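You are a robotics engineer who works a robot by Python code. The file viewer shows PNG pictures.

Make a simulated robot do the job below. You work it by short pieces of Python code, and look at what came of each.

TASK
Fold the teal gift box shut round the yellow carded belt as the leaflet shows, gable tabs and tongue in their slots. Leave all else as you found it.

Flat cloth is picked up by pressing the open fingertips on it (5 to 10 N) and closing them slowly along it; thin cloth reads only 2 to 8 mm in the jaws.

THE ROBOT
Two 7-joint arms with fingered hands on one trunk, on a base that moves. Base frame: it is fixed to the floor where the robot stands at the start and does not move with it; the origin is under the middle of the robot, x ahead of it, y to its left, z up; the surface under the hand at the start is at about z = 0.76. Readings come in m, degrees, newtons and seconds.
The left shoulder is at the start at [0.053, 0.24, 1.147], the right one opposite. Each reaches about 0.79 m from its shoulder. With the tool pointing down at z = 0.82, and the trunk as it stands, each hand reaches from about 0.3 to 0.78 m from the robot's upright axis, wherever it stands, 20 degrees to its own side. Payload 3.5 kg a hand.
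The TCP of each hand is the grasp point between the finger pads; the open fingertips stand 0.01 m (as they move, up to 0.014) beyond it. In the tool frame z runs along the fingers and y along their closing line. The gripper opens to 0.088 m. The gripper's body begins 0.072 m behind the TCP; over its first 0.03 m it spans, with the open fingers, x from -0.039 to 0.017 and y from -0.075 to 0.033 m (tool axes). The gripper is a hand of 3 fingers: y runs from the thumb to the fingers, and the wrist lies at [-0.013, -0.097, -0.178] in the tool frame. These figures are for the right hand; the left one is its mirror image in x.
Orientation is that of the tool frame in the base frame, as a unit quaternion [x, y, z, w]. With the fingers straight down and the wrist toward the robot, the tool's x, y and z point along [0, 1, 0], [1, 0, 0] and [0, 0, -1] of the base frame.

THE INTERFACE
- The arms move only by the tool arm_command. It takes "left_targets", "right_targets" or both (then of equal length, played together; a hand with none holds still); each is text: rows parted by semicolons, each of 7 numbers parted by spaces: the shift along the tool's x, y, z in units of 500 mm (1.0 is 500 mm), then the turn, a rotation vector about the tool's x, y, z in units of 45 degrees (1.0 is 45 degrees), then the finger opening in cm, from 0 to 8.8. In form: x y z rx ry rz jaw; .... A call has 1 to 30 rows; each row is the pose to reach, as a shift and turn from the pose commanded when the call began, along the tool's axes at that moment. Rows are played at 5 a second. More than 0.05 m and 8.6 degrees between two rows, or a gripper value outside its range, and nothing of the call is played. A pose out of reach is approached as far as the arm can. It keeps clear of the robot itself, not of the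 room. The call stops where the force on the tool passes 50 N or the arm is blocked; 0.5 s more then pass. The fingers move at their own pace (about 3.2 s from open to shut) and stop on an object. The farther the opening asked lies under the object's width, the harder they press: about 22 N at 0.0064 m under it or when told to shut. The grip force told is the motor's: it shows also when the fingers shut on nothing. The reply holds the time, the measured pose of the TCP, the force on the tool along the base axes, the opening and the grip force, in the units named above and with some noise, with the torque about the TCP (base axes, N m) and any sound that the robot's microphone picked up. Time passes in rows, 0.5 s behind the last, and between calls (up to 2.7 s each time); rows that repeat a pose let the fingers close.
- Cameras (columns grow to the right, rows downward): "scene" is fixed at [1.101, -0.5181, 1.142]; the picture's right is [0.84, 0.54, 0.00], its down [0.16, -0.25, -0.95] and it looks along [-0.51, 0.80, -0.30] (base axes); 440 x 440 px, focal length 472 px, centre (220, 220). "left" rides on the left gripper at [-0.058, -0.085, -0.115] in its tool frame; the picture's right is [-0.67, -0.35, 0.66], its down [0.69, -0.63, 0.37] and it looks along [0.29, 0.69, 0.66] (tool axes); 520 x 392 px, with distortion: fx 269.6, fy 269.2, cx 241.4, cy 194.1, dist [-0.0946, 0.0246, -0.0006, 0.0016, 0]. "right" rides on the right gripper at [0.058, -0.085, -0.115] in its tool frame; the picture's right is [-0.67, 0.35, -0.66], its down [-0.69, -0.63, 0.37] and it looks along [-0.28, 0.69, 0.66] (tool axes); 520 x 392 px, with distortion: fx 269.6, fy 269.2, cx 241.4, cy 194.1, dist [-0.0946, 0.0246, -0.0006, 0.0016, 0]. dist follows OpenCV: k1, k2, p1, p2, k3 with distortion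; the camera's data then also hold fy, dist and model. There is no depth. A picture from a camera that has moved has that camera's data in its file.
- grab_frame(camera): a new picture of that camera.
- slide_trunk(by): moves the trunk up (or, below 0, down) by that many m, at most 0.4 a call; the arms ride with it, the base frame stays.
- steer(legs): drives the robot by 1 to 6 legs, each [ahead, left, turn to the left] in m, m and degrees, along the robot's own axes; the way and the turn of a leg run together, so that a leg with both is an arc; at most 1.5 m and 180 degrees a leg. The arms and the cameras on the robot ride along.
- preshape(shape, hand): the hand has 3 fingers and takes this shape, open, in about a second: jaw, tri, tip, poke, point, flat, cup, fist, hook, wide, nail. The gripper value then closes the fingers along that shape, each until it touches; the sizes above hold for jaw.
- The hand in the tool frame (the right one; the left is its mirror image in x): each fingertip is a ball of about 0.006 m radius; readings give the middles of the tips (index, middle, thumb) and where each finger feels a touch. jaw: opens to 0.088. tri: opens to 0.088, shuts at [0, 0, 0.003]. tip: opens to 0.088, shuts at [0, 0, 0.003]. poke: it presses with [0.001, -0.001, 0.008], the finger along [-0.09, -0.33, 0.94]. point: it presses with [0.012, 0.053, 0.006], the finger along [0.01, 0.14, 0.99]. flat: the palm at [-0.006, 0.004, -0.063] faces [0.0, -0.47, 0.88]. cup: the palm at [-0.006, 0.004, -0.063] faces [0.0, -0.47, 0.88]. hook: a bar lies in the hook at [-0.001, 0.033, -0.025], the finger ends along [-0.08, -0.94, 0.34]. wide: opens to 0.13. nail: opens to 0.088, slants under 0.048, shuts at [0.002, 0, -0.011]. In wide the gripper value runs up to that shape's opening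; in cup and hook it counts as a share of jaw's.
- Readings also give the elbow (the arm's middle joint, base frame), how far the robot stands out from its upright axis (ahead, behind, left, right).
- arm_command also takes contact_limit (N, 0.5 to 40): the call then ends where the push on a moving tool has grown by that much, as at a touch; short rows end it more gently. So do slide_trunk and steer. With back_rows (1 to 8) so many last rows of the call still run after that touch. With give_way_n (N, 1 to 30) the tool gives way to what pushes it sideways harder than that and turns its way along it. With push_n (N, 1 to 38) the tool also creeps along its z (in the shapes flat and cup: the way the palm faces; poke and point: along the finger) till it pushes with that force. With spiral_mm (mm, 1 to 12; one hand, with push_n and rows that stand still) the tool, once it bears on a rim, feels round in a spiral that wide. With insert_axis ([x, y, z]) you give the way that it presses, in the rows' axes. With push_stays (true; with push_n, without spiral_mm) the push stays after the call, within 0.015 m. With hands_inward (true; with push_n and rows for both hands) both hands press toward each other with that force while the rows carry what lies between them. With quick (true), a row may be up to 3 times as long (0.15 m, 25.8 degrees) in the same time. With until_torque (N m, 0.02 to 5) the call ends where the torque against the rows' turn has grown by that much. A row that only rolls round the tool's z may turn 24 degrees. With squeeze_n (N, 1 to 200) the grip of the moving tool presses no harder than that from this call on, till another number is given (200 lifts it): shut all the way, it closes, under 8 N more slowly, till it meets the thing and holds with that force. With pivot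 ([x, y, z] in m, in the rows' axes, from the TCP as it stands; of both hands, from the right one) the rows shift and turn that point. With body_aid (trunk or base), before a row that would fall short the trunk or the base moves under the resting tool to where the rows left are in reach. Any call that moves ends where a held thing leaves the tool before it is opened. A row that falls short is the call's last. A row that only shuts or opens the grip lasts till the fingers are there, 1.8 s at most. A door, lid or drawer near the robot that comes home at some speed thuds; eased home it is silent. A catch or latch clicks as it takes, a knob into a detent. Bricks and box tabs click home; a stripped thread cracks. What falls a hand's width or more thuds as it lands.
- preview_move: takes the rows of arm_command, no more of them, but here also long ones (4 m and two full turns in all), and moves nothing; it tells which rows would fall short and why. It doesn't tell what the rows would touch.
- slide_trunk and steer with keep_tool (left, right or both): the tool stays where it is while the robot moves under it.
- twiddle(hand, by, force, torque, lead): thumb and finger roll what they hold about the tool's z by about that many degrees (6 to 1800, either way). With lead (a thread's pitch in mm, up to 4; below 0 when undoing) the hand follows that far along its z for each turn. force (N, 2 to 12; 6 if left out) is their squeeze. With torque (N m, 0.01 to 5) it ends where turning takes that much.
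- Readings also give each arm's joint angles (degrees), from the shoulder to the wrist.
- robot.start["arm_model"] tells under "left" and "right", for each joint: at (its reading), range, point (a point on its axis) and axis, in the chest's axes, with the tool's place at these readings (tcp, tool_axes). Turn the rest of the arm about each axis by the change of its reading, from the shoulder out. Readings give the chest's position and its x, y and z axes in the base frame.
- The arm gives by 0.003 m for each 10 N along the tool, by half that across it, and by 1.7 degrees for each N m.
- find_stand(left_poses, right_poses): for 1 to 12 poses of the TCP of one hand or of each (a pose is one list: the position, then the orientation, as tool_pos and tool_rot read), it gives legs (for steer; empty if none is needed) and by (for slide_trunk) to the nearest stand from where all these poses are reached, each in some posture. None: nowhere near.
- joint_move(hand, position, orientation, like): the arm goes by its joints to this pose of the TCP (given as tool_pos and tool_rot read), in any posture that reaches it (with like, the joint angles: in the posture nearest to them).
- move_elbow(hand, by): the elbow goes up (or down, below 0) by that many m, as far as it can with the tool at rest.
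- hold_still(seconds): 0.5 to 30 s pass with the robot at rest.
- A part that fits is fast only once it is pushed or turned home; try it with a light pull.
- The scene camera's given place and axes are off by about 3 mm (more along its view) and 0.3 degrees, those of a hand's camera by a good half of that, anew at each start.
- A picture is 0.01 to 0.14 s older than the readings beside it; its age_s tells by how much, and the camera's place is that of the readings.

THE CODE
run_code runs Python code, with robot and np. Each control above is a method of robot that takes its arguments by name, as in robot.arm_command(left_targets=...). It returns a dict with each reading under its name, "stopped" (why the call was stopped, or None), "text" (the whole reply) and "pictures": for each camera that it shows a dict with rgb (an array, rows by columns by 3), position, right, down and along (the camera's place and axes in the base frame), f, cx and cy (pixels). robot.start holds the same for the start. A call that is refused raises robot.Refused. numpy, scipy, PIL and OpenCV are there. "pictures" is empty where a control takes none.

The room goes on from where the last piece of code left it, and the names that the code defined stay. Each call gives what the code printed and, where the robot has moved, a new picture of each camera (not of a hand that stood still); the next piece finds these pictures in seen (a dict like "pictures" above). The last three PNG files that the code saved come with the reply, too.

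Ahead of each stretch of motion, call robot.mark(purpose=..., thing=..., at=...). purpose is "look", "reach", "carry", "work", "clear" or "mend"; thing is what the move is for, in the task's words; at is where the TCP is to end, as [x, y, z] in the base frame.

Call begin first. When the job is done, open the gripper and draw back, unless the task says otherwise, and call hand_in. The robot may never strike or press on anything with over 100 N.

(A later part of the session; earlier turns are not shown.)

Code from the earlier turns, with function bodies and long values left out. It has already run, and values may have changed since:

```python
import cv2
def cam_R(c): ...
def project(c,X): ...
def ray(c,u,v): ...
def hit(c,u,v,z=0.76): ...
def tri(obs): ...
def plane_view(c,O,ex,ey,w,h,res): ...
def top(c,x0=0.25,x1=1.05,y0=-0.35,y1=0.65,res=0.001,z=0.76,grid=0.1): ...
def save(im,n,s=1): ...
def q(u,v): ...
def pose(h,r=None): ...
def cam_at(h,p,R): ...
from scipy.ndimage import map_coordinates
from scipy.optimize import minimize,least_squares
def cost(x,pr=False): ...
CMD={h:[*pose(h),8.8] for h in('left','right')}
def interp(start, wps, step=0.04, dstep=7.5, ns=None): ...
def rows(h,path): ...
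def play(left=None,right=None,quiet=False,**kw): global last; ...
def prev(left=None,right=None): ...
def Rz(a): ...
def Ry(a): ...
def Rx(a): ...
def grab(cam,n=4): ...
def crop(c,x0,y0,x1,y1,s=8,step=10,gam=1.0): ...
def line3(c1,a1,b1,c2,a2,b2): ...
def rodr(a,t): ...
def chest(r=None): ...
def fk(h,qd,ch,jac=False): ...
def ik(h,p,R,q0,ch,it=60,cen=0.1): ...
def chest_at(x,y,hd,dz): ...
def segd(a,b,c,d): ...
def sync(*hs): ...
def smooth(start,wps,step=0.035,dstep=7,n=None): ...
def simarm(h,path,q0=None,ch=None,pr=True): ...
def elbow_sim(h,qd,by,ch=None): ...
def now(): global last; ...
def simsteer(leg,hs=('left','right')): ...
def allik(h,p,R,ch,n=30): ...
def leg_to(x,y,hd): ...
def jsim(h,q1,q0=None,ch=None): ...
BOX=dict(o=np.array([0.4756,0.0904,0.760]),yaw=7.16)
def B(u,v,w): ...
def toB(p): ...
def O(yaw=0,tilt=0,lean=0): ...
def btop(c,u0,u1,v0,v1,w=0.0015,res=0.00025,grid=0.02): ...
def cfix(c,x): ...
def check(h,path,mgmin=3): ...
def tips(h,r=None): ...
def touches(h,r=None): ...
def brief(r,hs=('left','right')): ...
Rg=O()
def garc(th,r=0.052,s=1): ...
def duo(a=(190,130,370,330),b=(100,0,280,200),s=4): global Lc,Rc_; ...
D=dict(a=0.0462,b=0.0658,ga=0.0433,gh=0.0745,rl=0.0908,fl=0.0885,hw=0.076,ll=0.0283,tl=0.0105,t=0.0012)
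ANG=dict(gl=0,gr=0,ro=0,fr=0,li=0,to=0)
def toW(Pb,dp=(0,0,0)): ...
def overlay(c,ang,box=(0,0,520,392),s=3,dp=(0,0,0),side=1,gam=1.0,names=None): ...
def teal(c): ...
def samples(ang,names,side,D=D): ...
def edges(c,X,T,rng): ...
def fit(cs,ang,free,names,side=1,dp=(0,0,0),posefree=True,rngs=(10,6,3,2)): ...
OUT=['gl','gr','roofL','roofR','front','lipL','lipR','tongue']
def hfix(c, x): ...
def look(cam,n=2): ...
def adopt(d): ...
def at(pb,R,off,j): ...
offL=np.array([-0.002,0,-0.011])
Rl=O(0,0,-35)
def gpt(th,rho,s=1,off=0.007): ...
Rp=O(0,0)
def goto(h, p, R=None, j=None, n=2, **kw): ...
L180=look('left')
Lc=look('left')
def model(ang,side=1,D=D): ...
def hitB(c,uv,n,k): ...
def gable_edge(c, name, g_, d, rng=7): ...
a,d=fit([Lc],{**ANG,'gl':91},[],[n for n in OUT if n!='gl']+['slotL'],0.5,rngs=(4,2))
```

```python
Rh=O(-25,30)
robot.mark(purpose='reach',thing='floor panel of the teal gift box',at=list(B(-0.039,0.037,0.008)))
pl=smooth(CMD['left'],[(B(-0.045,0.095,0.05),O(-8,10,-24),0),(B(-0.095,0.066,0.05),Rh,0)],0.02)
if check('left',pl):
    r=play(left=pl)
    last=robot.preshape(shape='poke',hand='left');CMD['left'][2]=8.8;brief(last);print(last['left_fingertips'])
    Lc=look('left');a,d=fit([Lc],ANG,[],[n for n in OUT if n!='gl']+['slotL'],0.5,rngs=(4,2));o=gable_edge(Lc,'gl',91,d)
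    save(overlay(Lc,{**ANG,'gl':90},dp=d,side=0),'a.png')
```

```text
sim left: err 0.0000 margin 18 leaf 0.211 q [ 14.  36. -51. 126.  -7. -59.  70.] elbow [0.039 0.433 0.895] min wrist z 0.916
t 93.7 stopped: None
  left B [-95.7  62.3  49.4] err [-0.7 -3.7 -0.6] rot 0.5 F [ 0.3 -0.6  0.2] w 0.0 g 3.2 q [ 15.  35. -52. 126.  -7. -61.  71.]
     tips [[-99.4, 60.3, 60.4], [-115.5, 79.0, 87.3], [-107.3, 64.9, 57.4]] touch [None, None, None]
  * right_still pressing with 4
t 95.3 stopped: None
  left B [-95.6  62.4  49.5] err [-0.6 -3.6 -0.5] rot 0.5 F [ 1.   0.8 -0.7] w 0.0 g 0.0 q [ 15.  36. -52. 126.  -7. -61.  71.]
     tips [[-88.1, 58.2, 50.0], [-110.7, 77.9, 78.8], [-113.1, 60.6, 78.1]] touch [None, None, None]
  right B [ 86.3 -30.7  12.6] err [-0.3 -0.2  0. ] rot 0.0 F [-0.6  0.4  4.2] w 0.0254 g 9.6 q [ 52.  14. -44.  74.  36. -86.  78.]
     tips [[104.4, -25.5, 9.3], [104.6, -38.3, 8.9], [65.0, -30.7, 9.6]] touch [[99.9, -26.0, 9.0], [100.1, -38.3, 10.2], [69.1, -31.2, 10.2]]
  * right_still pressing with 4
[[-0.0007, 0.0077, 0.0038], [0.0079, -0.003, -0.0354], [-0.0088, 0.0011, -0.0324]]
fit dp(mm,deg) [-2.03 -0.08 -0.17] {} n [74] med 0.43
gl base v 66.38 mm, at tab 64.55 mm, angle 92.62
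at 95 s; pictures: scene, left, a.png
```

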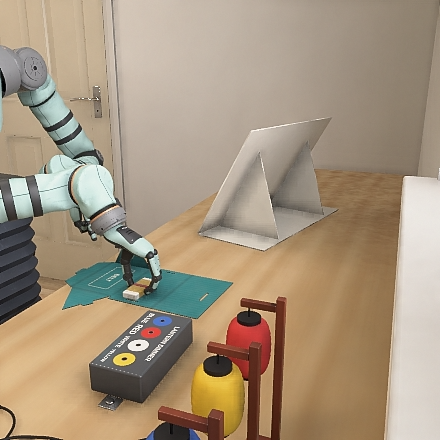

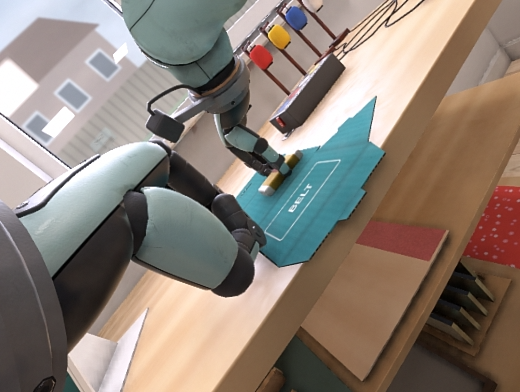

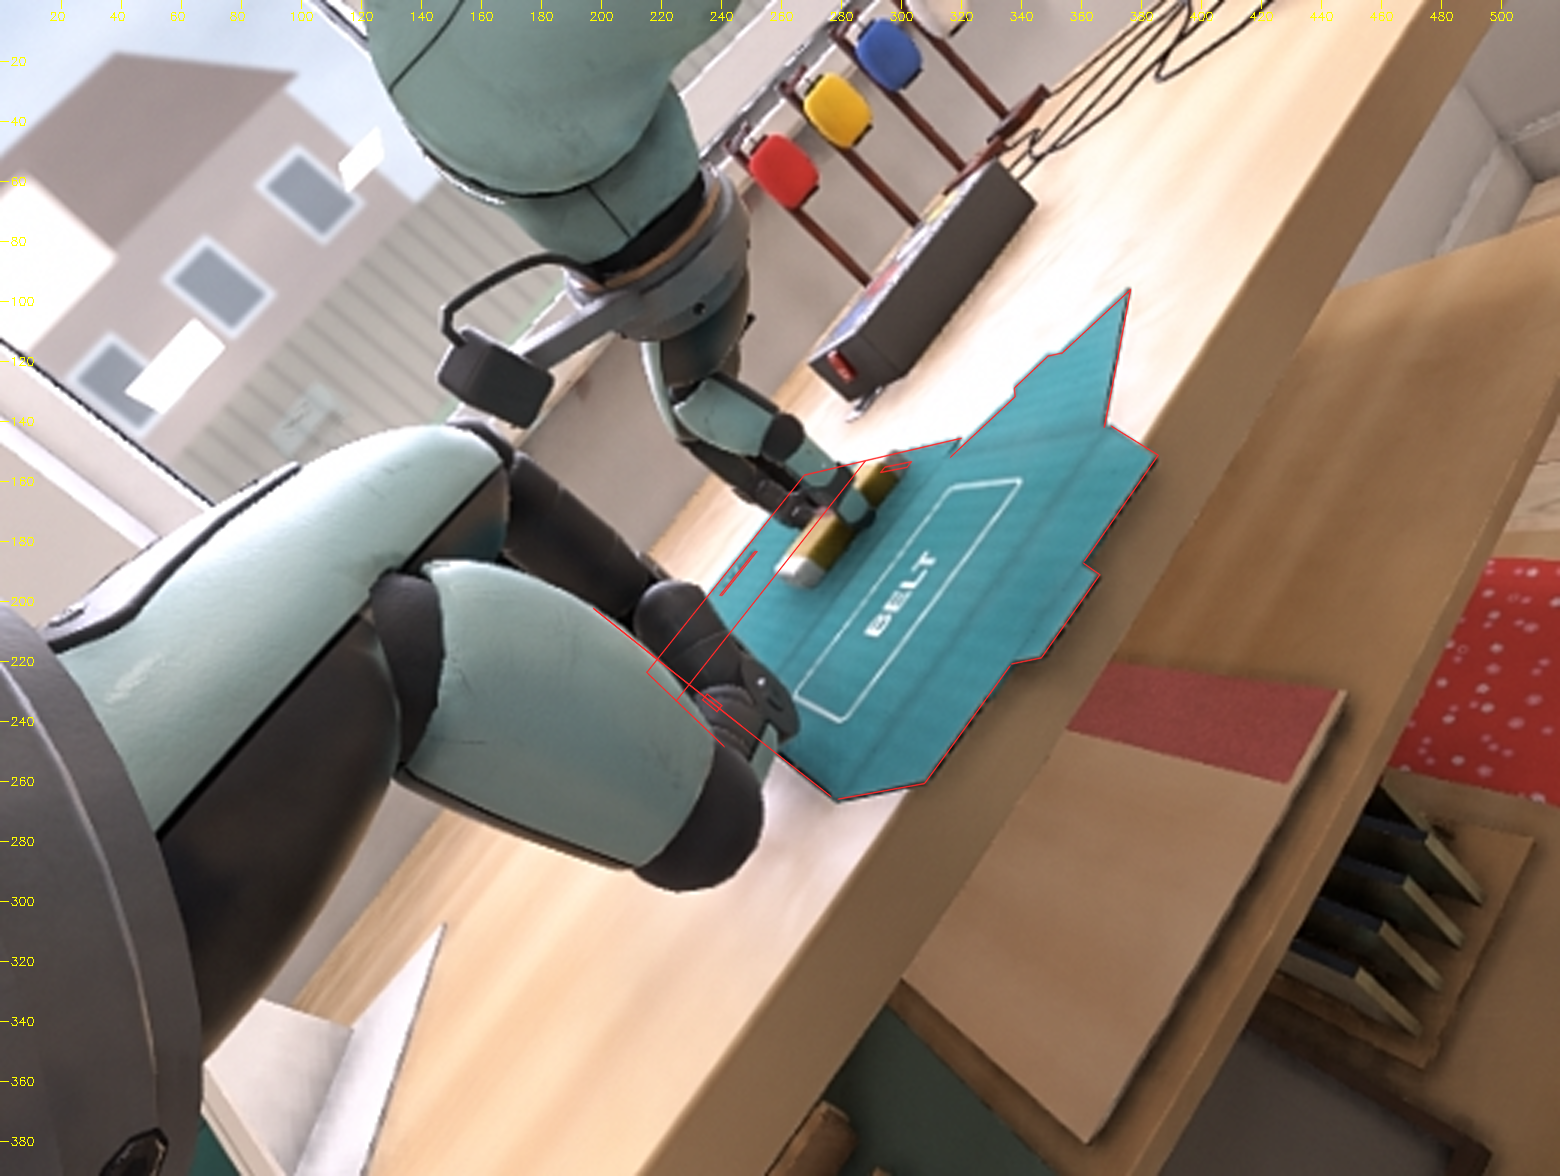

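```python
offP=np.array([-0.0007,0.0077,0.0038])
r=play(left=smooth(CMD['left'],[at((-0.045,0.03,0.03),Rh,offP,8.8),at((-0.035,0.025,0.014),Rh,offP,8.8)],0.015))
robot.mark(purpose='work',thing='floor panel of the teal gift box',at=list(at((-0.035,0.025,0.007),Rh,offP,8.8)[0]))
r=goto('left',at((-0.035,0.025,0.001),Rh,offP,8.8)[0],n=6,contact_limit=6)
r=play(left=[tuple(CMD['left'])]*3,push_n=9,push_stays=True)
robot.mark(purpose='clear',thing='yellow carded belt',at=list(B(0.085,-0.03,0.04)))
sync('right');p=CMD['right'][0]
r=play(right=[(p+[0,0,0.002],Rp,4.4)],quiet=True)
robot.mark(purpose='reach',thing='right gable of the teal gift box',at=list(B(0,-0.123,-0.003)))
pr=smooth(CMD['right'],[(p+[0,0,0.027],Rp,4.6),(B(0,-0.123,0.03),Rp,4.6)],0.025)
if check('right',pr):
    r=play(right=pr)
    last=robot.preshape(shape='nail',hand='right');CMD['right'][2]=8.8;brief(last)
Lc=look('left');Rc_=look('right')
for c in(Lc,Rc_): a,d=fit([c],ANG,[],[n for n in OUT if n!='gl'],0.5,rngs=(6,4,2))
```

```text
t 96.9 stopped: None
  left B [-43.8  28.3  14.2] err [-1.4 -0.9  0.8] rot 0.5 F [-0.4  0.4 -0.4] w 0.0 g 0.1 q [ 22.  28. -53. 110. -10. -54.  72.]
     tips [[-42.4, 25.3, 12.0], [-60.6, 45.2, 46.2], [-63.1, 31.6, 42.3]] touch [None, None, None]
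  * right_still pressing with 4
t 98.5 stopped: stopped in row 6 (left hand): the force on the tool changed by as much as was asked; the commanded pose now lies on the row's line, as far along as the tool got
  left B [-42.   28.2   7.4] err [ 0.4 -1.1  7. ] rot 0.4 F [-0.6 -0.7  1. ] w 0.0 g 0.0 q [ 22.  28. -53. 108. -11. -53.  72.]
     tips [[-38.5, 25.6, 6.7], [-58.7, 45.1, 39.4], [-61.3, 31.5, 35.5]] touch [[-38.6, 26.0, 1.4], None, None]
  * right_still pressing with 4
t 99.4 stopped: None
  left B [-40.9  27.8   5.8] err [ 1.2 -0.4 -1.6] rot 0.5 F [0.6 0.3 6.6] w 0.0 g 0.2 q [ 22.  27. -52. 108. -12. -52.  73.]
     tips [[-39.5, 24.3, 3.3], [-57.8, 44.9, 37.6], [-60.3, 31.3, 33.8]] touch [[-35.6, 22.3, -0.2], None, None]
  * left_still pressing with 9
  * right_still pressing with 4
  sim right: err 0.0000 margin 38 leaf 0.324 q [ 34.  30. -39. 106.  42. -97.  81.] elbow [ 0.24  -0.297  0.918] min wrist z 0.968
t 102.8 stopped: None
  right B [   1.  -122.6   27.8] err [ 1.   0.4 -2.2] rot 0.4 F [0.6 0.5 0. ] w 0.0449 g 0.1 q [ 34.  30. -38. 106.  42. -98.  80.]
     tips [[29.7, -118.5, 24.9], [30.0, -131.4, 24.6], [-27.8, -122.1, 25.2]] touch [None, None, None]
  * left_still pressing with 9
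t 103.7 stopped: None
  left B [-41.4  28.7   9.1] err [-0.5  0.9  3.3] rot 0.2 F [ 3.2 -1.2 10.8] w 0.0 g 0.0 q [ 22.  27. -52. 108. -11. -52.  72.]
     tips [[-45.2, 26.7, 6.3], [-58.2, 45.6, 41.0], [-60.8, 32.1, 37.1]] touch [[-42.7, 24.3, 1.9], None, None]
  right B [   0.7 -122.6   27.9] err [ 0.7  0.4 -2.1] rot 0.4 F [ 0.1  0.3 -0.2] w 0.086 g 0.0 q [ 34.  30. -38. 106.  42. -97.  80.]
     tips [[48.3, -122.9, 25.5], [-2.8, -130.6, 66.3], [-49.3, -122.8, 27.1]] touch [None, None, None]
  * left_still pressing with 9
fit dp(mm,deg) [-3.99  0.08 -0.01] {} n [63] med 0.47
fit dp(mm,deg) [-3.8   1.37  0.18] {} n [116] med 0.2
at 104 s; pictures: scene, right, left
```

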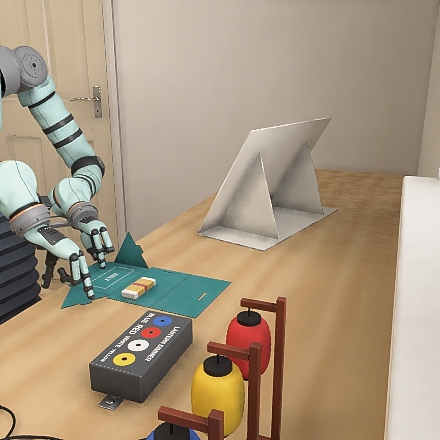

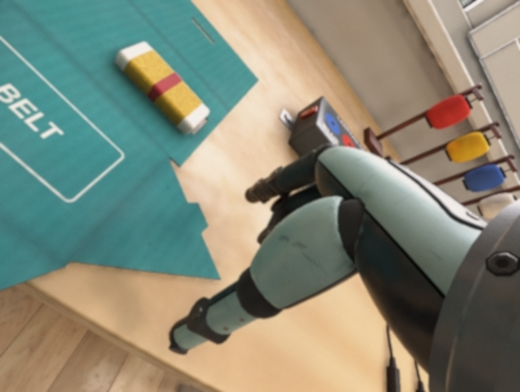

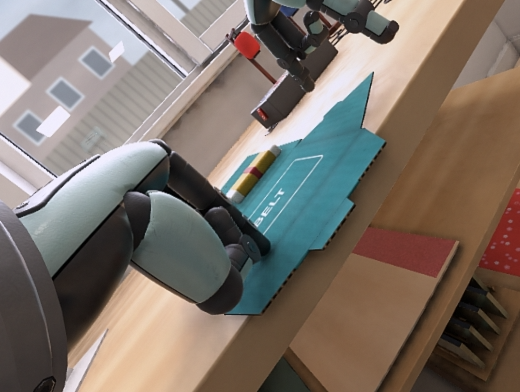

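```python
Lc=look('left');Rc_=look('right')
a,d=fit([Lc,Rc_],ANG,[],[n for n in OUT if n!='gl'],0.5,dp=d,rngs=(6,4,2));adopt(d)
r=goto('right',B(0,-0.1235,0.006),j=3.6,n=8)
r=goto('right',B(0,-0.1235,-0.009),n=8,contact_limit=3);brief(r,('left',))
```

```text
fit dp(mm,deg) [-3.84  1.22  0.25] {} n [75, 116] med 0.32
t 105.8 stopped: None
  right B [  -1.1 -123.1    5. ] err [-1.1  0.4 -1. ] rot 0.4 F [ 0.7 -0.7 -1.2] w 0.0397 g 2.4 q [ 32.  29. -40. 104.  38. -93.  80.]
     tips [[24.1, -122.0, 15.1], [-4.3, -131.2, 45.0], [-26.6, -123.3, 15.5]] touch [None, None, None]
  * left_still pressing with 9
t 108.1 stopped: stopped in row 8 (right hand): the force on the tool changed by as much as was asked; the commanded pose now lies on the row's line, as far along as the tool got
  right B [   0.6 -124.4   -4.3] err [ 0.6 -0.9  4.7] rot 0.4 F [1.2 0.6 3.5] w 0.0355 g 0.1 q [ 32.  29. -41. 102.  36. -90.  79.]
     tips [[24.2, -123.6, 6.4], [-1.5, -132.0, 34.2], [-23.1, -123.0, 6.8]] touch [[21.4, -120.8, -0.1], None, None]
  * left_still pressing with 9
t 108.1 stopped: stopped in row 8 (right hand): the force on the tool changed by as much as was asked; the commanded pose now lies on the row's line, as far along as the tool got
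  left B [-37.5  27.7   9.1] err [-0.6  0.9  3.3] rot 0.2 F [ 2.4 -1.5 10.7] w 0.0 g 0.1 q [ 22.  27. -52. 108. -11. -52.  72.]
     tips [[-41.3, 25.7, 6.3], [-54.3, 44.8, 41.0], [-56.9, 31.2, 37.1]] touch [[-39.0, 23.0, 1.6], None, None]
  * left_still pressing with 9
at 108 s; pictures: scene, right
```

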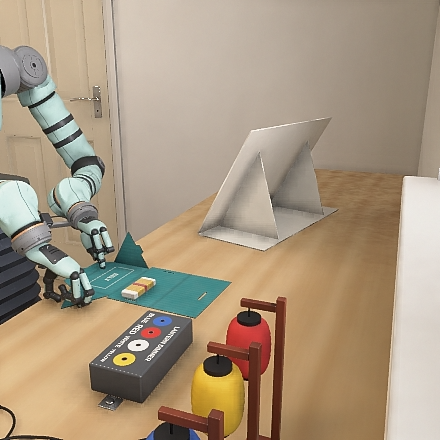

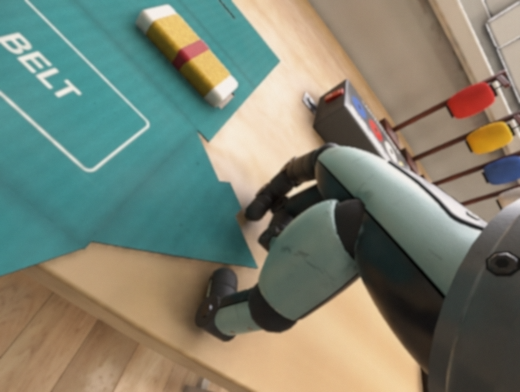

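```python
robot.mark(purpose='work',thing='right gable of the teal gift box',at=list(B(0,-0.075,0.05)))
r=play(right=[(CMD['right'][0],CMD['right'][1],0)]*2,push_n=3,squeeze_n=3.5)
tc=touches('right')
if tc[0] and tc[2] and r['right_gripper_width']>0.008:
    g0=toB(pose('right')[0]);sync('right');rr=-(tc[0][1]+tc[2][1])/2000-D['b'];print(rr)
    r=play(right=[(garc(t,rr+0.0012*t/85,-1),Rg,0) for t in(4,9,15,21,28,36,44,52,60,68,76,84)]);brief(r,('left',))
```

```text
t 109.8 stopped: None
  right B [   1.3 -122.5   -4.6] err [ 0.7  1.9 -0.3] rot 0.0 F [ 0.7 -1.   2.5] w 0.0201 g 3.4 q [ 32.  29. -41. 102.  36. -90.  79.]
     tips [[16.9, -120.3, 6.9], [-0.9, -130.3, 39.1], [-16.2, -120.9, 6.4]] touch [[13.2, -117.6, -0.0], None, [-12.7, -116.0, 1.3]]
  * left_still pressing with 9
0.0513
t 111.4 stopped: stopped in row 6 (right hand): the held thing left the tool; the commanded pose is now the measured one
  right B [  -0.3 -114.7   24.6] err [ -1.5 -39.2 -24. ] rot 0.2 F [-0.  -0.2 -0.1] w 0.0127 g 0.1 q [ 33.  28. -38. 106.  39. -98.  81.]
     tips [[8.8, -112.9, 34.2], [-3.5, -121.4, 64.3], [-12.9, -112.9, 36.6]] touch [None, None, None]
  * left_still pressing with 9
t 111.4 stopped: stopped in row 6 (right hand): the held thing left the tool; the commanded pose is now the measured one
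  left B [-37.9  26.3   8.5] err [-1.  -0.5  2.7] rot 0.2 F [-0.2 -1.7  7.7] w 0.0 g 0.1 q [ 22.  27. -52. 108. -11. -52.  72.]
     tips [[-44.5, 25.9, 6.7], [-54.6, 43.5, 40.3], [-57.2, 29.9, 36.5]] touch [[-41.4, 22.5, 1.3], None, None]
  * left_still pressing with 9
at 112 s; pictures: scene, right
```

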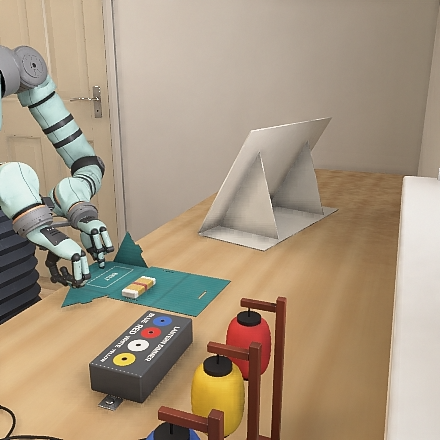

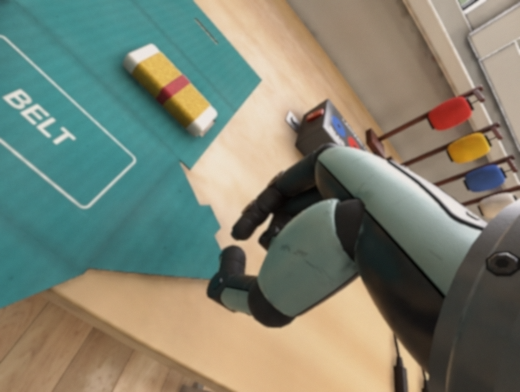

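```python
Lc=look('left');Rc_=look('right')
for g_ in(3,8,13): a,d=fit([Lc,Rc_],{**ANG,'gr':g_},['gr'],[n for n in OUT if n!='gl'],0.5)
save(np.hstack([overlay(Lc,a,(220,40,420,300),4,dp=d),overlay(Rc_,a,(80,80,280,340),4,dp=d)]),'a.png')
```

```text
fit dp(mm,deg) [-3.43  1.53  0.54] {'gr': 2.7} n [80, 108] med 0.5
fit dp(mm,deg) [-3.43  1.53  0.54] {'gr': 2.8} n [80, 108] med 0.49
fit dp(mm,deg) [-3.43  1.53  0.54] {'gr': 2.8} n [80, 108] med 0.49
at 112 s; pictures: a.png
```

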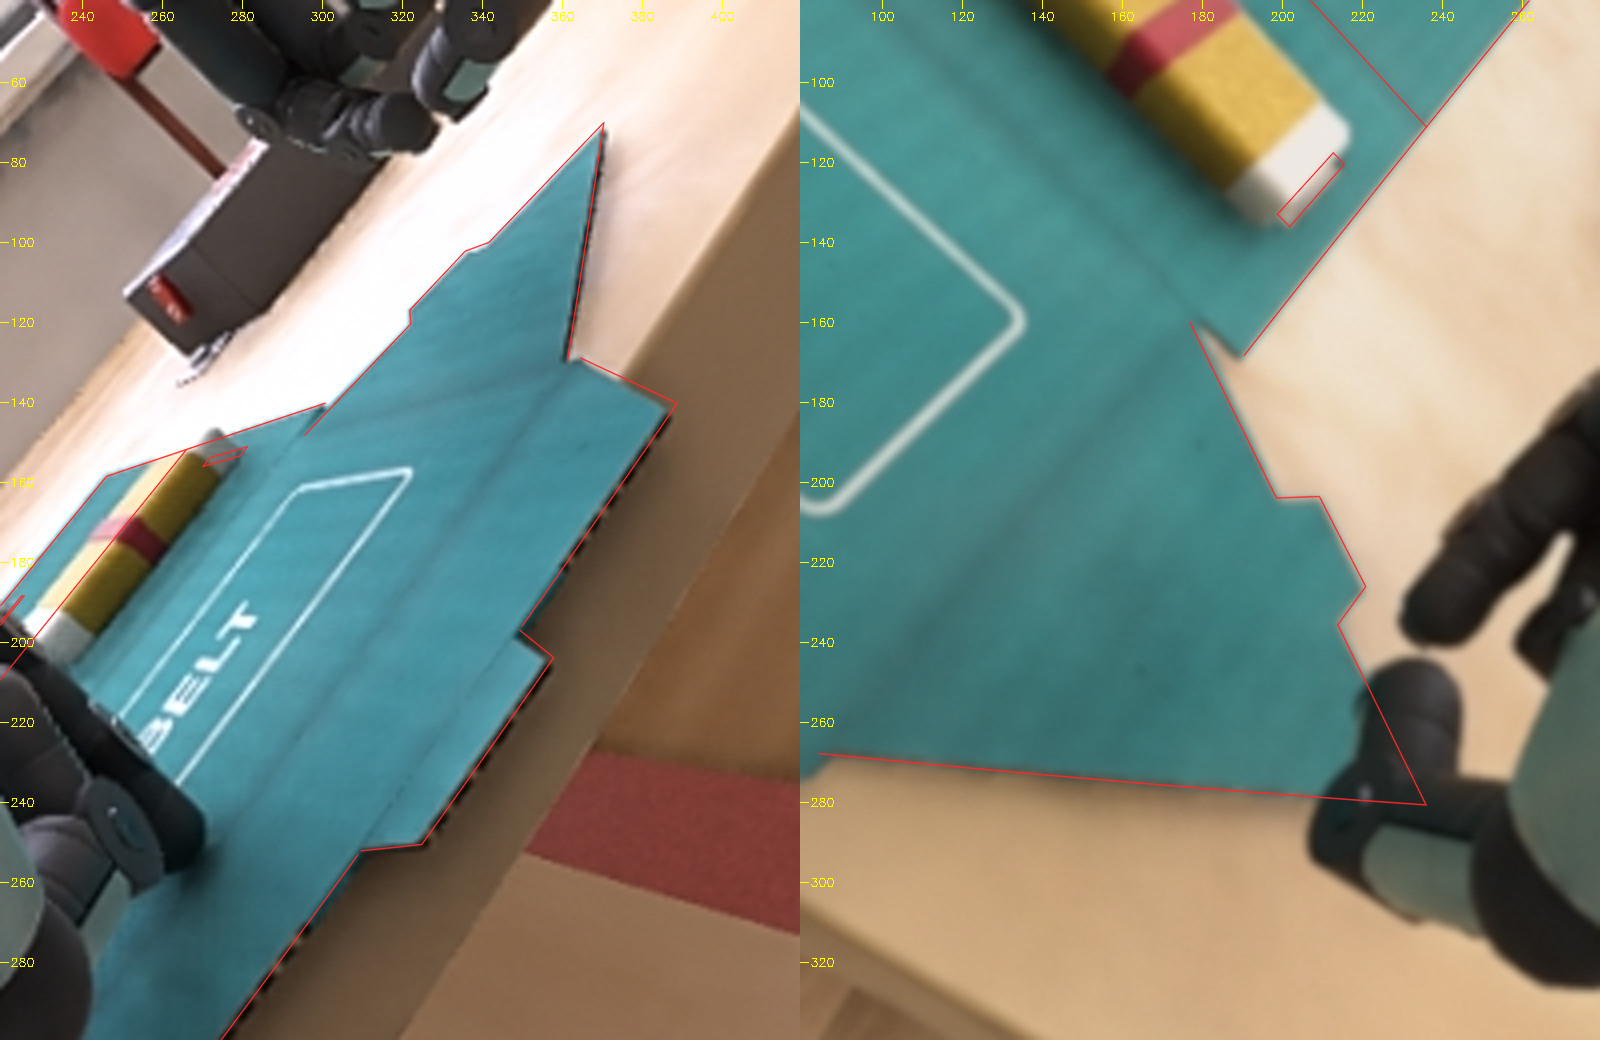

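```python
adopt(d);ANG['gr']=2.8
robot.mark(purpose='mend',thing='right gable of the teal gift box',at=list(B(0,-0.123,-0.004)))
CMD['right'][2]=3.8
r=goto('right',B(0,-0.123,0.008),R=O(),j=3.8,n=5)
r=goto('right',B(0,-0.123,-0.009),n=8,contact_limit=3);brief(r,('left',))
Rc_=look('right');a,d=fit([Rc_],ANG,['gr'],[n for n in OUT if n!='gl'],0.5)
```

```text
t 113.2 stopped: None
  right B [  -0.1 -122.8    7.8] err [-0.1  0.2 -0.2] rot 0.4 F [-0.1  0.1 -0.7] w 0.0385 g 0.1 q [ 32.  29. -40. 104.  38. -92.  78.]
     tips [[25.0, -121.3, 19.2], [-3.4, -129.1, 47.2], [-24.7, -121.0, 18.8]] touch [None, None, None]
  * left_still pressing with 9
t 115.3 stopped: stopped in row 8 (right hand): the force on the tool changed by as much as was asked; the commanded pose now lies on the row's line, as far along as the tool got
  right B [   0.1 -123.4   -3.7] err [ 0.1 -0.4  5.3] rot 0.4 F [-0.1 -0.3  2. ] w 0.038 g 0.1 q [ 32.  29. -40. 103.  36. -90.  78.]
     tips [[25.2, -121.9, 7.7], [-3.2, -129.8, 35.7], [-24.8, -123.2, 6.7]] touch [[22.3, -119.4, 0.8], None, None]
  * left_still pressing with 9
t 115.3 stopped: stopped in row 8 (right hand): the force on the tool changed by as much as was asked; the commanded pose now lies on the row's line, as far along as the tool got
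  left B [-35.8  26.8   7.8] err [-2.5  1.2  2. ] rot 0.3 F [-2.5 -0.   7. ] w 0.0 g 0.1 q [ 22.  28. -52. 108. -11. -52.  72.]
     tips [[-40.4, 26.4, 4.2], [-52.3, 44.1, 39.6], [-55.1, 31.5, 35.6]] touch [[-37.5, 22.8, 0.1], None, None]
  * left_still pressing with 9
fit dp(mm,deg) [ 1.07 -1.31  0.15] {'gr': 2.8} n [102] med 0.25
at 115 s; pictures: scene, right
```

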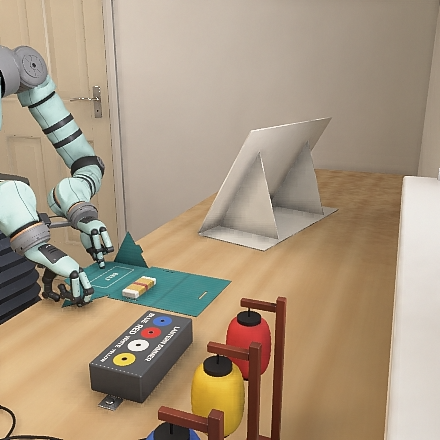

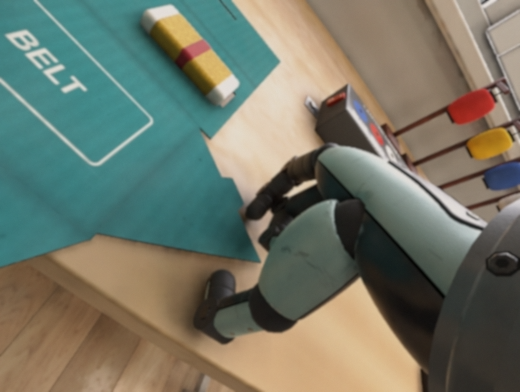

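```python
robot.mark(purpose='work',thing='right gable of the teal gift box',at=list(B(0,-0.075,0.05)))
r=play(left=[tuple(CMD['left'])]*2,push_n=5,push_stays=True)
r=play(right=[(CMD['right'][0],CMD['right'][1],0)]*2,push_n=2,squeeze_n=4);brief(r,('left',))
tc=touches('right')
if tc[0] and tc[2] and r['right_gripper_width']>0.008:
    g0=toB(pose('right')[0]);sync('right');rr=0.052
    r=play(right=[(garc(t,rr,-1)+Rz(BOX['yaw']).apply([0,0.0018*t/28,0]),Rg,0) for t in(3,8,14,21,28)]);brief(r,('left',))
duo((240,0,440,200),(130,150,330,350))
```

```text
t 116.2 stopped: None
  left B [-35.2  27.1   7.5] err [-2.   1.5  1.7] rot 0.4 F [-1.9  0.2  5. ] w 0.0 g 0.1 q [ 22.  27. -52. 108. -11. -52.  72.]
     tips [[-36.2, 24.9, 5.5], [-51.8, 44.2, 39.5], [-54.6, 31.6, 35.3]] touch [[-36.0, 25.7, 2.1], None, None]
  * left_still pressing with 5
t 119.8 stopped: None
  right B [   0.9 -124.3   -4.4] err [ 0.8 -0.8 -0.7] rot 0.2 F [ 1.7 -1.9  2.3] w 0.0244 g 4.1 q [ 32.  29. -40. 103.  36. -90.  78.]
     tips [[20.7, -122.4, 7.2], [-2.0, -131.5, 41.6], [-14.3, -122.4, 7.5]] touch [[16.8, -119.8, 1.7], None, [-10.6, -117.3, 1.5]]
  * left_still pressing with 5
t 119.8 stopped: None
  left B [-34.   25.8   6.8] err [ 1.2 -1.3 -0.7] rot 0.2 F [-1.   0.9  4.3] w 0.0 g 0.1 q [ 22.  27. -52. 108. -12. -52.  72.]
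     tips [[-32.0, 22.8, 5.1], [-50.6, 43.0, 38.7], [-53.3, 30.4, 34.6]] touch [[-31.2, 24.0, 1.6], None, None]
  * left_still pressing with 5
t 121.2 stopped: None
  right B [   0.1 -114.8   20.3] err [-0.8  1.5 -0.7] rot 0.3 F [ 0.2 -1.4 -1.3] w 0.0233 g 4.2 q [ 32.  27. -38. 106.  39. -98.  80.]
     tips [[19.7, -113.9, 30.5], [-2.6, -121.9, 66.3], [-12.8, -112.5, 32.3]] touch [[16.4, -111.1, 24.6], None, [-9.5, -111.8, 27.7]]
  * left_still pressing with 5
t 121.2 stopped: None
  left B [-33.3  25.9   8.2] err [ 1.9 -1.2  0.7] rot 0.2 F [1.6 1.9 6.7] w 0.0 g 0.0 q [ 22.  27. -52. 108. -12. -52.  72.]
     tips [[-31.4, 23.2, 6.4], [-50.0, 43.0, 40.1], [-52.7, 30.4, 36.0]] touch [[-28.1, 20.0, 1.9], None, None]
  * left_still pressing with 5
at 121 s; pictures: scene, right, a.png
```

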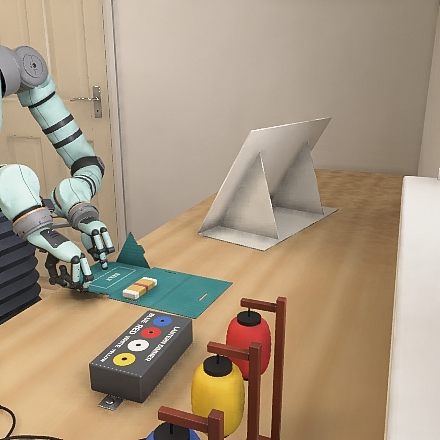

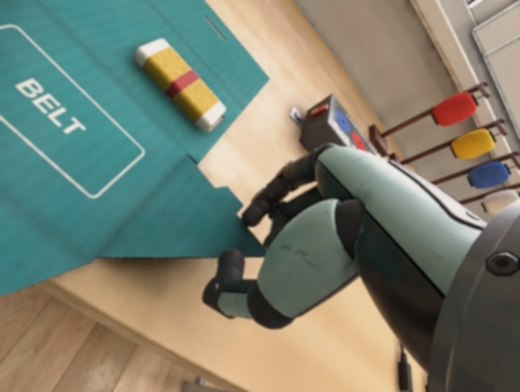

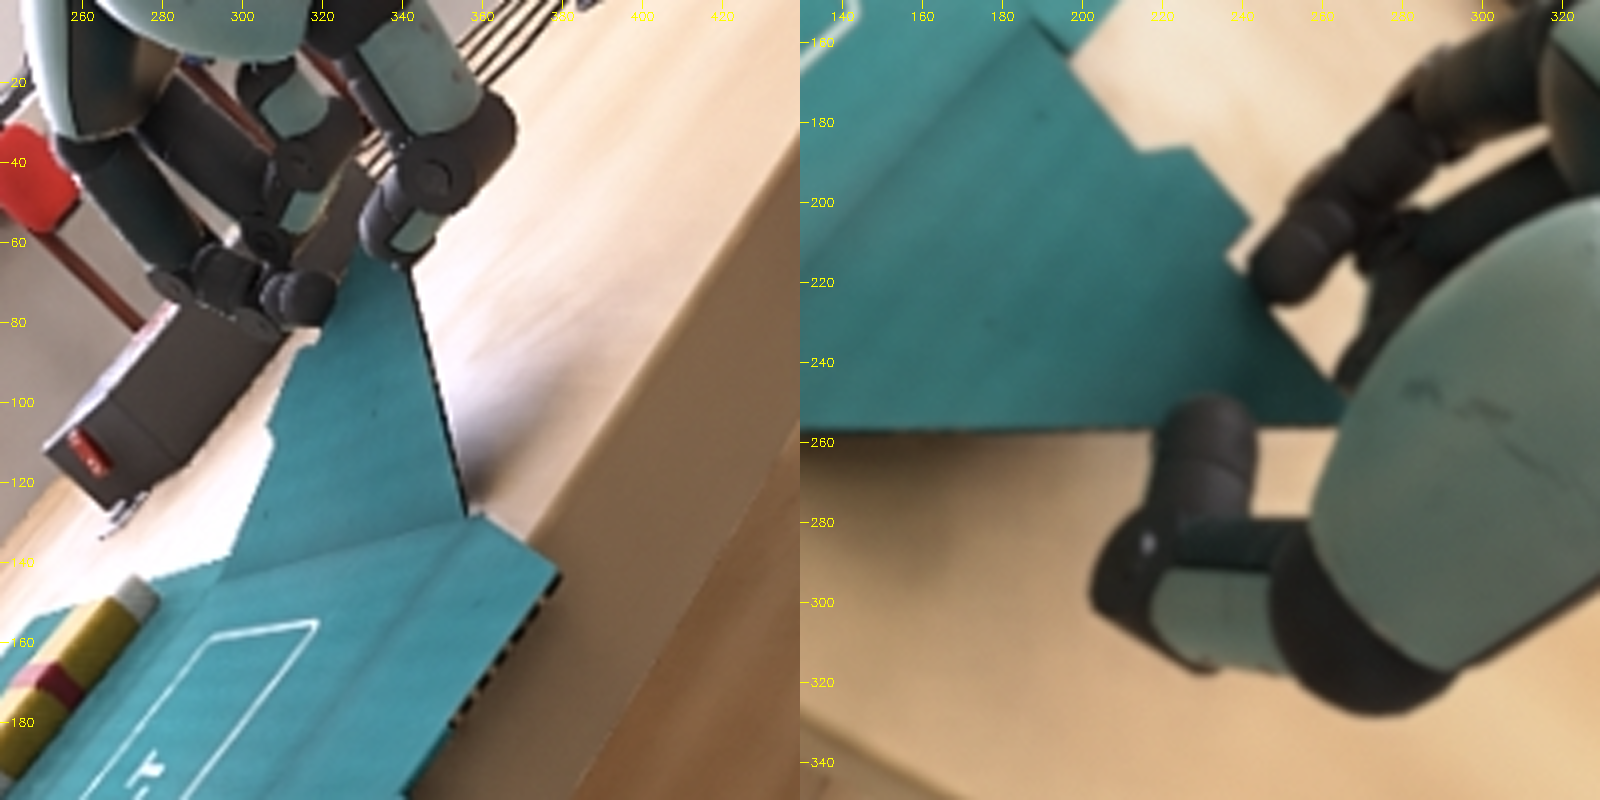

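```python
NG=[n for n in OUT if n!='gl']
Lc=look('left');Rc_=look('right')
a,d=fit([Lc,Rc_],{**ANG,'gr':29},['gr'],NG,0.5,dp=(0.004,0.001,0));adopt(d)
tc=touches('right');cp=(np.array(tc[0])+tc[2])/2000;sync('right');tcp=toB(CMD['right'][0])
dv,dw=-cp[1]-D['b'],cp[2]-0.0012;rr=np.hypot(dv,dw);t0=np.degrees(np.arctan2(dw,dv));print(rr,t0)
pr=[(B(*(tcp+[0,-(rr*np.cos(t)-dv),rr*np.sin(t)-dw])),Rg,0) for t in np.radians(np.linspace(t0,84,9)[1:])]
r=play(right=pr);brief(r,('left',))
```

```text
fit dp(mm,deg) [ 4.71  0.79 -1.56] {'gr': 28.4} n [81, 101] med 0.49
0.05299117851114466 28.088387412636607
t 123.3 stopped: None
  right B [ -0.1 -76.   49.3] err [ 1.4 -1.5  1.2] rot 0.2 F [-1.  -0.4  0.5] w 0.0206 g 3.2 q [  36.   20.  -38.  106.   40. -108.   84.]
     tips [[15.9, -74.2, 60.4], [-2.7, -83.2, 95.3], [-13.9, -74.1, 61.8]] touch [[13.4, -72.3, 58.6], None, [-10.8, -72.4, 55.1]]
  * left_still pressing with 5
t 123.3 stopped: None
  left B [-40.1  24.9   8.3] err [ 0.6 -0.3  0.8] rot 0.3 F [ 2.4 -0.4  6.2] w 0.0 g 0.0 q [ 22.  27. -52. 108. -11. -52.  72.]
     tips [[-42.0, 23.8, 5.1], [-57.3, 41.7, 40.1], [-59.6, 29.0, 36.0]] touch [[-39.6, 20.2, 1.3], None, None]
  * left_still pressing with 5
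at 123 s; pictures: scene, right
```

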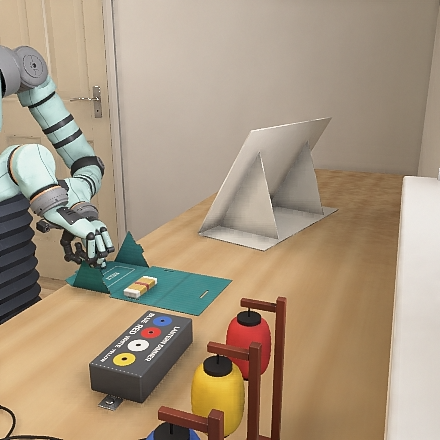

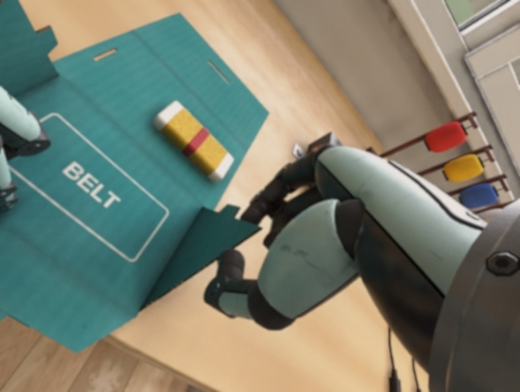

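```python
offR=np.array([0.001,-0.001,-0.011]);Rr_=O(0,0,35)
p=CMD['right'][0]
r=play(right=[(p,Rg,3.8)],quiet=True)
robot.mark(purpose='reach',thing='right gable of the teal gift box',at=list(B(0,-0.123,0.032)))
pr=smooth(CMD['right'],[at((0,-0.088,0.08),O(0,0,5),offR,3.6),at((0,-0.128,0.076),O(0,0,25),offR,0.8),at((0,-0.143,0.056),Rr_,offR,0),at((0,-0.131,0.04),Rr_,offR,0)],0.012,5)
if check('right',pr): r=play(right=pr)
Lc=look('left');Rc_=look('right')
a,d=fit([Lc,Rc_],{**ANG,'gr':42},['gr'],NG,0.5);adopt(d);Rr_=O(0,0,35)
if 38<a['gr']<47:
    pr=[at(gpt(t,rho,-1,o_),Rr_,offR,0) for t,rho,o_ in[(43,.065,.007),(52,.06,.007),(62,.055,.007),(74,.05,.007),(87,.047,.007),(101,.046,.0075),(116,.046,.008),(131,.046,.0085),(144,.046,.009),(154,.046,.0095),(159,.046,.01)]]
    robot.mark(purpose='work',thing='right gable of the teal gift box',at=list(pr[-1][0]))
    if check('right',pr) and 'every row' in prev(right=pr)['text']: r=play(right=pr);brief(r,('left',))
    Lc=look('left');Rc_=look('right')
    a,d=fit([Lc,Rc_],{**ANG,'gr':160},[],[n for n in OUT if n[0]!='g'],0.5)
save(np.hstack([overlay(Lc,a,(200,100,400,300),4,dp=d,side=-1),overlay(Rc_,a,(120,150,320,350),4,dp=d,side=-1)]),'a.png')
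```

```text
sim right: err 0.0000 margin 33 leaf 0.377 q [ 21.  31. -23. 104.  55. -61.  60.] elbow [ 0.176 -0.328  0.897] min wrist z 0.929
t 127.5 stopped: None
  right B [   1.7 -126.7   30.6] err [ 0.7 -1.2  0.2] rot 0.3 F [ 0.   0.  -0.7] w 0.0 g 3.0 q [ 20.  32. -23. 104.  55. -61.  61.]
     tips [[4.2, -130.2, 40.2], [-1.5, -155.8, 59.7], [-5.3, -131.6, 41.4]] touch [None, None, None]
  * left_still pressing with 5
fit dp(mm,deg) [-8.71  3.27  2.15] {'gr': 42.0} n [89, 143] med 0.48
  sim right: err 0.0000 margin 40 leaf 0.319 q [ 25.  18. -31.  99.  41. -63.  67.] elbow [ 0.186 -0.256  0.877] min wrist z 0.915
every row is in reach
right fingertips at the last pose, as now bent (base frame): [[0.469, 0.068, 0.786], [0.467, 0.042, 0.805], [0.459, 0.065, 0.786]]
t 130.2 stopped: None
  right B [  1.9 -22.5  15.1] err [ 0.9 -0.8 -1.3] rot 0.2 F [-0.7  0.2  0.7] w 0.0 g 3.6 q [ 24.  18. -30. 100.  41. -64.  67.]
     tips [[4.1, -25.7, 24.5], [-0.7, -54.0, 48.8], [-5.1, -28.2, 25.8]] touch [None, None, None]
  * left_still pressing with 5
t 130.2 stopped: None
  left B [-30.3  22.    9.3] err [ 0.8 -1.1  1.8] rot 0.2 F [-1.2 -0.6  7.2] w 0.0 g 0.0 q [ 22.  27. -52. 109. -11. -52.  72.]
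     tips [[-36.9, 21.5, 7.1], [-46.6, 39.3, 41.3], [-49.5, 26.7, 37.2]] touch [[-33.4, 18.7, 2.1], None, None]
  * left_still pressing with 5
fit dp(mm,deg) [ 0.37 -0.08 -0.39] {} n [33, 92] med 0.45
at 130 s; pictures: scene, right, a.png
```

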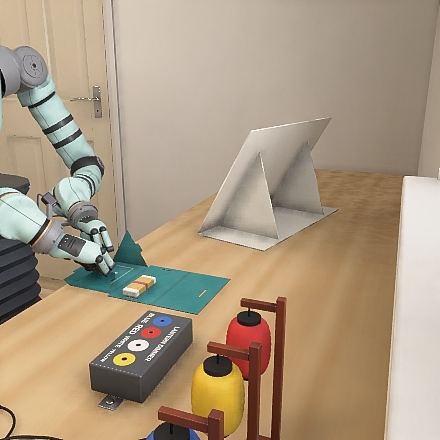

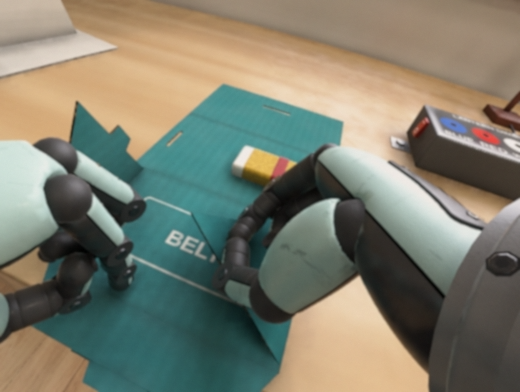

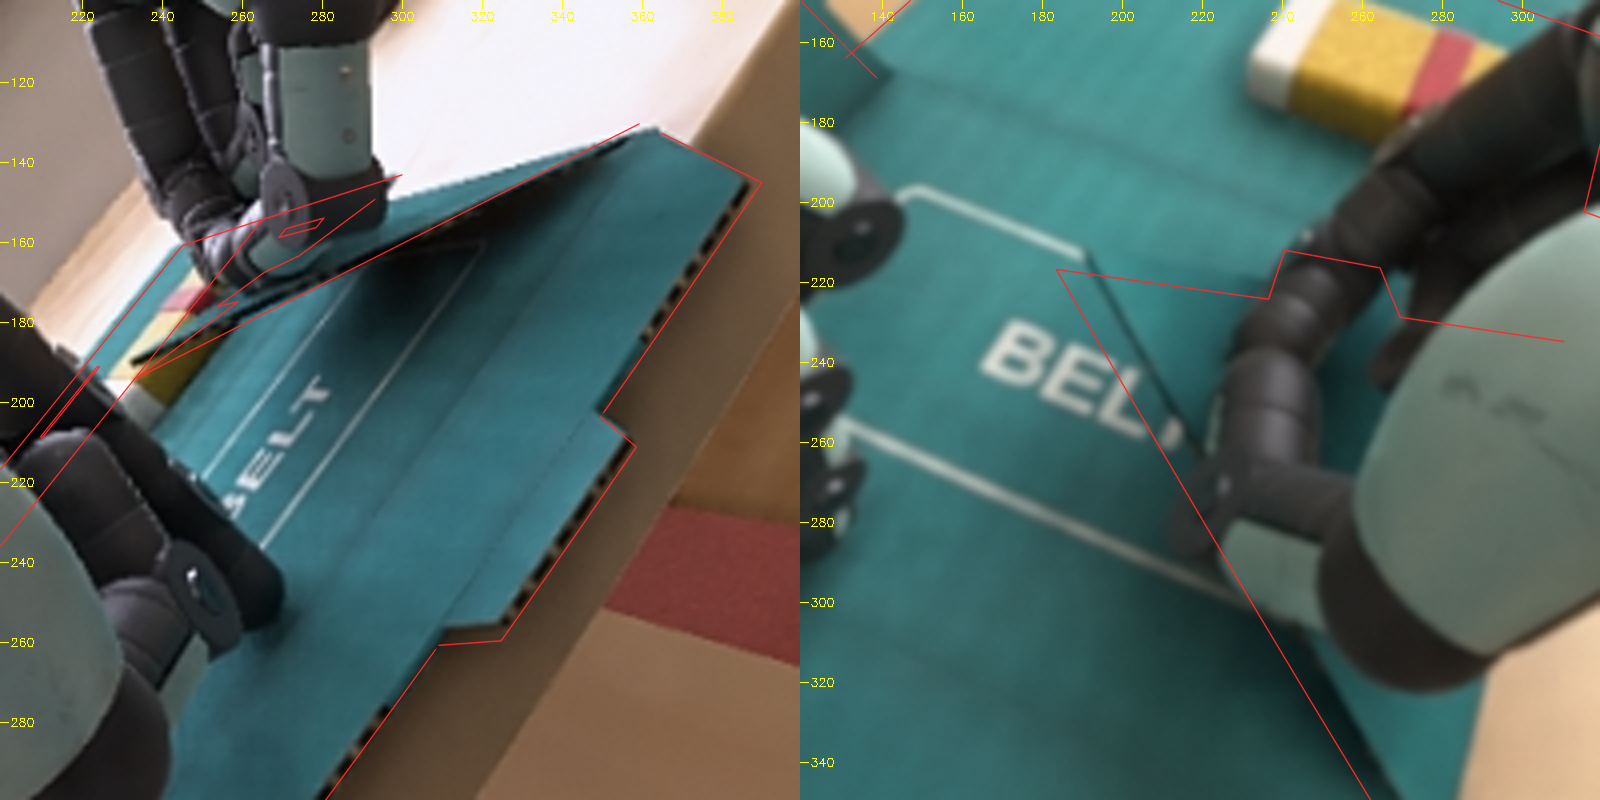

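```python
X,e=tri([(Lc,232.5,189.7),(Rc_,190.8,213.5)]);print(toB(X),e,180-np.degrees(np.arcsin((toB(X)[2]-0.0018)/0.075)))
print('left gable at its deepest',hitB(L180,(301,213.8),[1,0,0],-0.0007))
def fitm(cs,ang,free,names,side=0.5,span=0.005,starts=None):
    import io,contextlib
    best=None
    for du in(-span,0,span):
      for dv in(-span,0,span):
        for s0 in starts or [{}]:
          with contextlib.redirect_stdout(io.StringIO()): a,d=fit(cs,{**ang,**s0},free,names,side,dp=(du,dv,0),rngs=(10,5,2))
          Pb,Tb=samples(a,names,side);X=toW(Pb,d);T=toW(Pb+Tb,d)-X;sc=0
          for c in cs:
              e=edges(c,X,T,2.5);r_=((project(c,X)-e[0])*e[1]).sum(1)[e[2]];sc+=np.exp(-r_**2/2).sum()
          if best is None or sc>best[0]: best=(sc,a,d)
    return fit(cs,best[1],free,names,side,dp=best[2],rngs=(2.5,2))
FL=[n for n in OUT if n[0]!='g']
a,d=fitm([Lc,Rc_],{**ANG,'gr':158},[],FL+['gl'],0)
save(overlay(Rc_,a,dp=d,side=0),'a.png')
```

```text
[0.0031 0.002  0.0297] [array([ 0.6, -0.2]), array([-0.5, -0.6])] 158.12309359457709
left gable at its deepest [-0.0007 -0.0082  0.0285]
fit dp(mm,deg) [ 3.15 -1.4   0.17] {} n [28, 120] med 0.72
at 130 s; pictures: a.png
```

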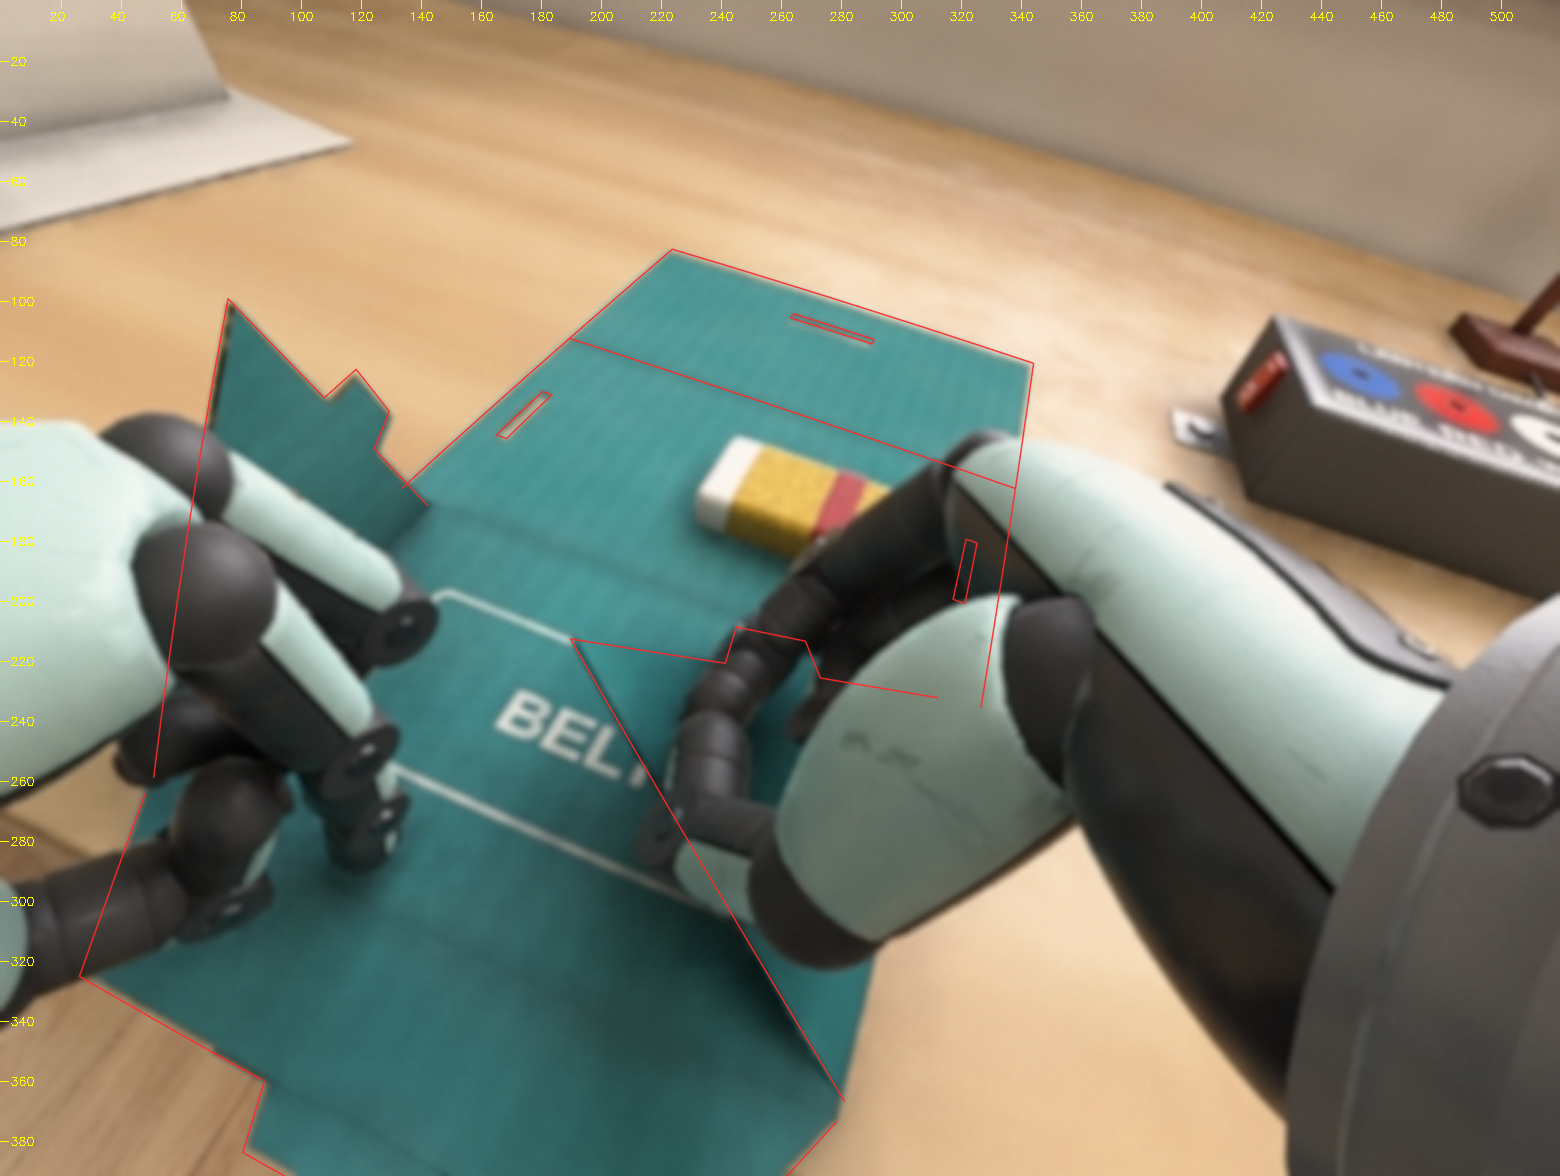

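```python
adopt(d)
r=goto('right',pose('right')[0]+Rz(BOX['yaw']).apply([0.001,0.0015,-0.0072]),n=4)
Lc=look('left',1);Rc_=look('right',1)
save(np.hstack([crop(Lc,220,160,320,240,8),crop(Rc_,160,180,260,260,8)]),'a.png')
```

```text
t 131.5 stopped: None
  right B [ -1.1 -18.1   8.9] err [-0.8  1.4  1. ] rot 0.3 F [-0.6  1.   0.7] w 0.0 g 3.8 q [ 24.  18. -31.  98.  40. -62.  67.]
     tips [[1.5, -21.1, 19.2], [-3.9, -49.6, 42.2], [-6.8, -23.7, 19.8]] touch [None, None, None]
  * left_still pressing with 5
at 131 s; pictures: scene, right, a.png
```

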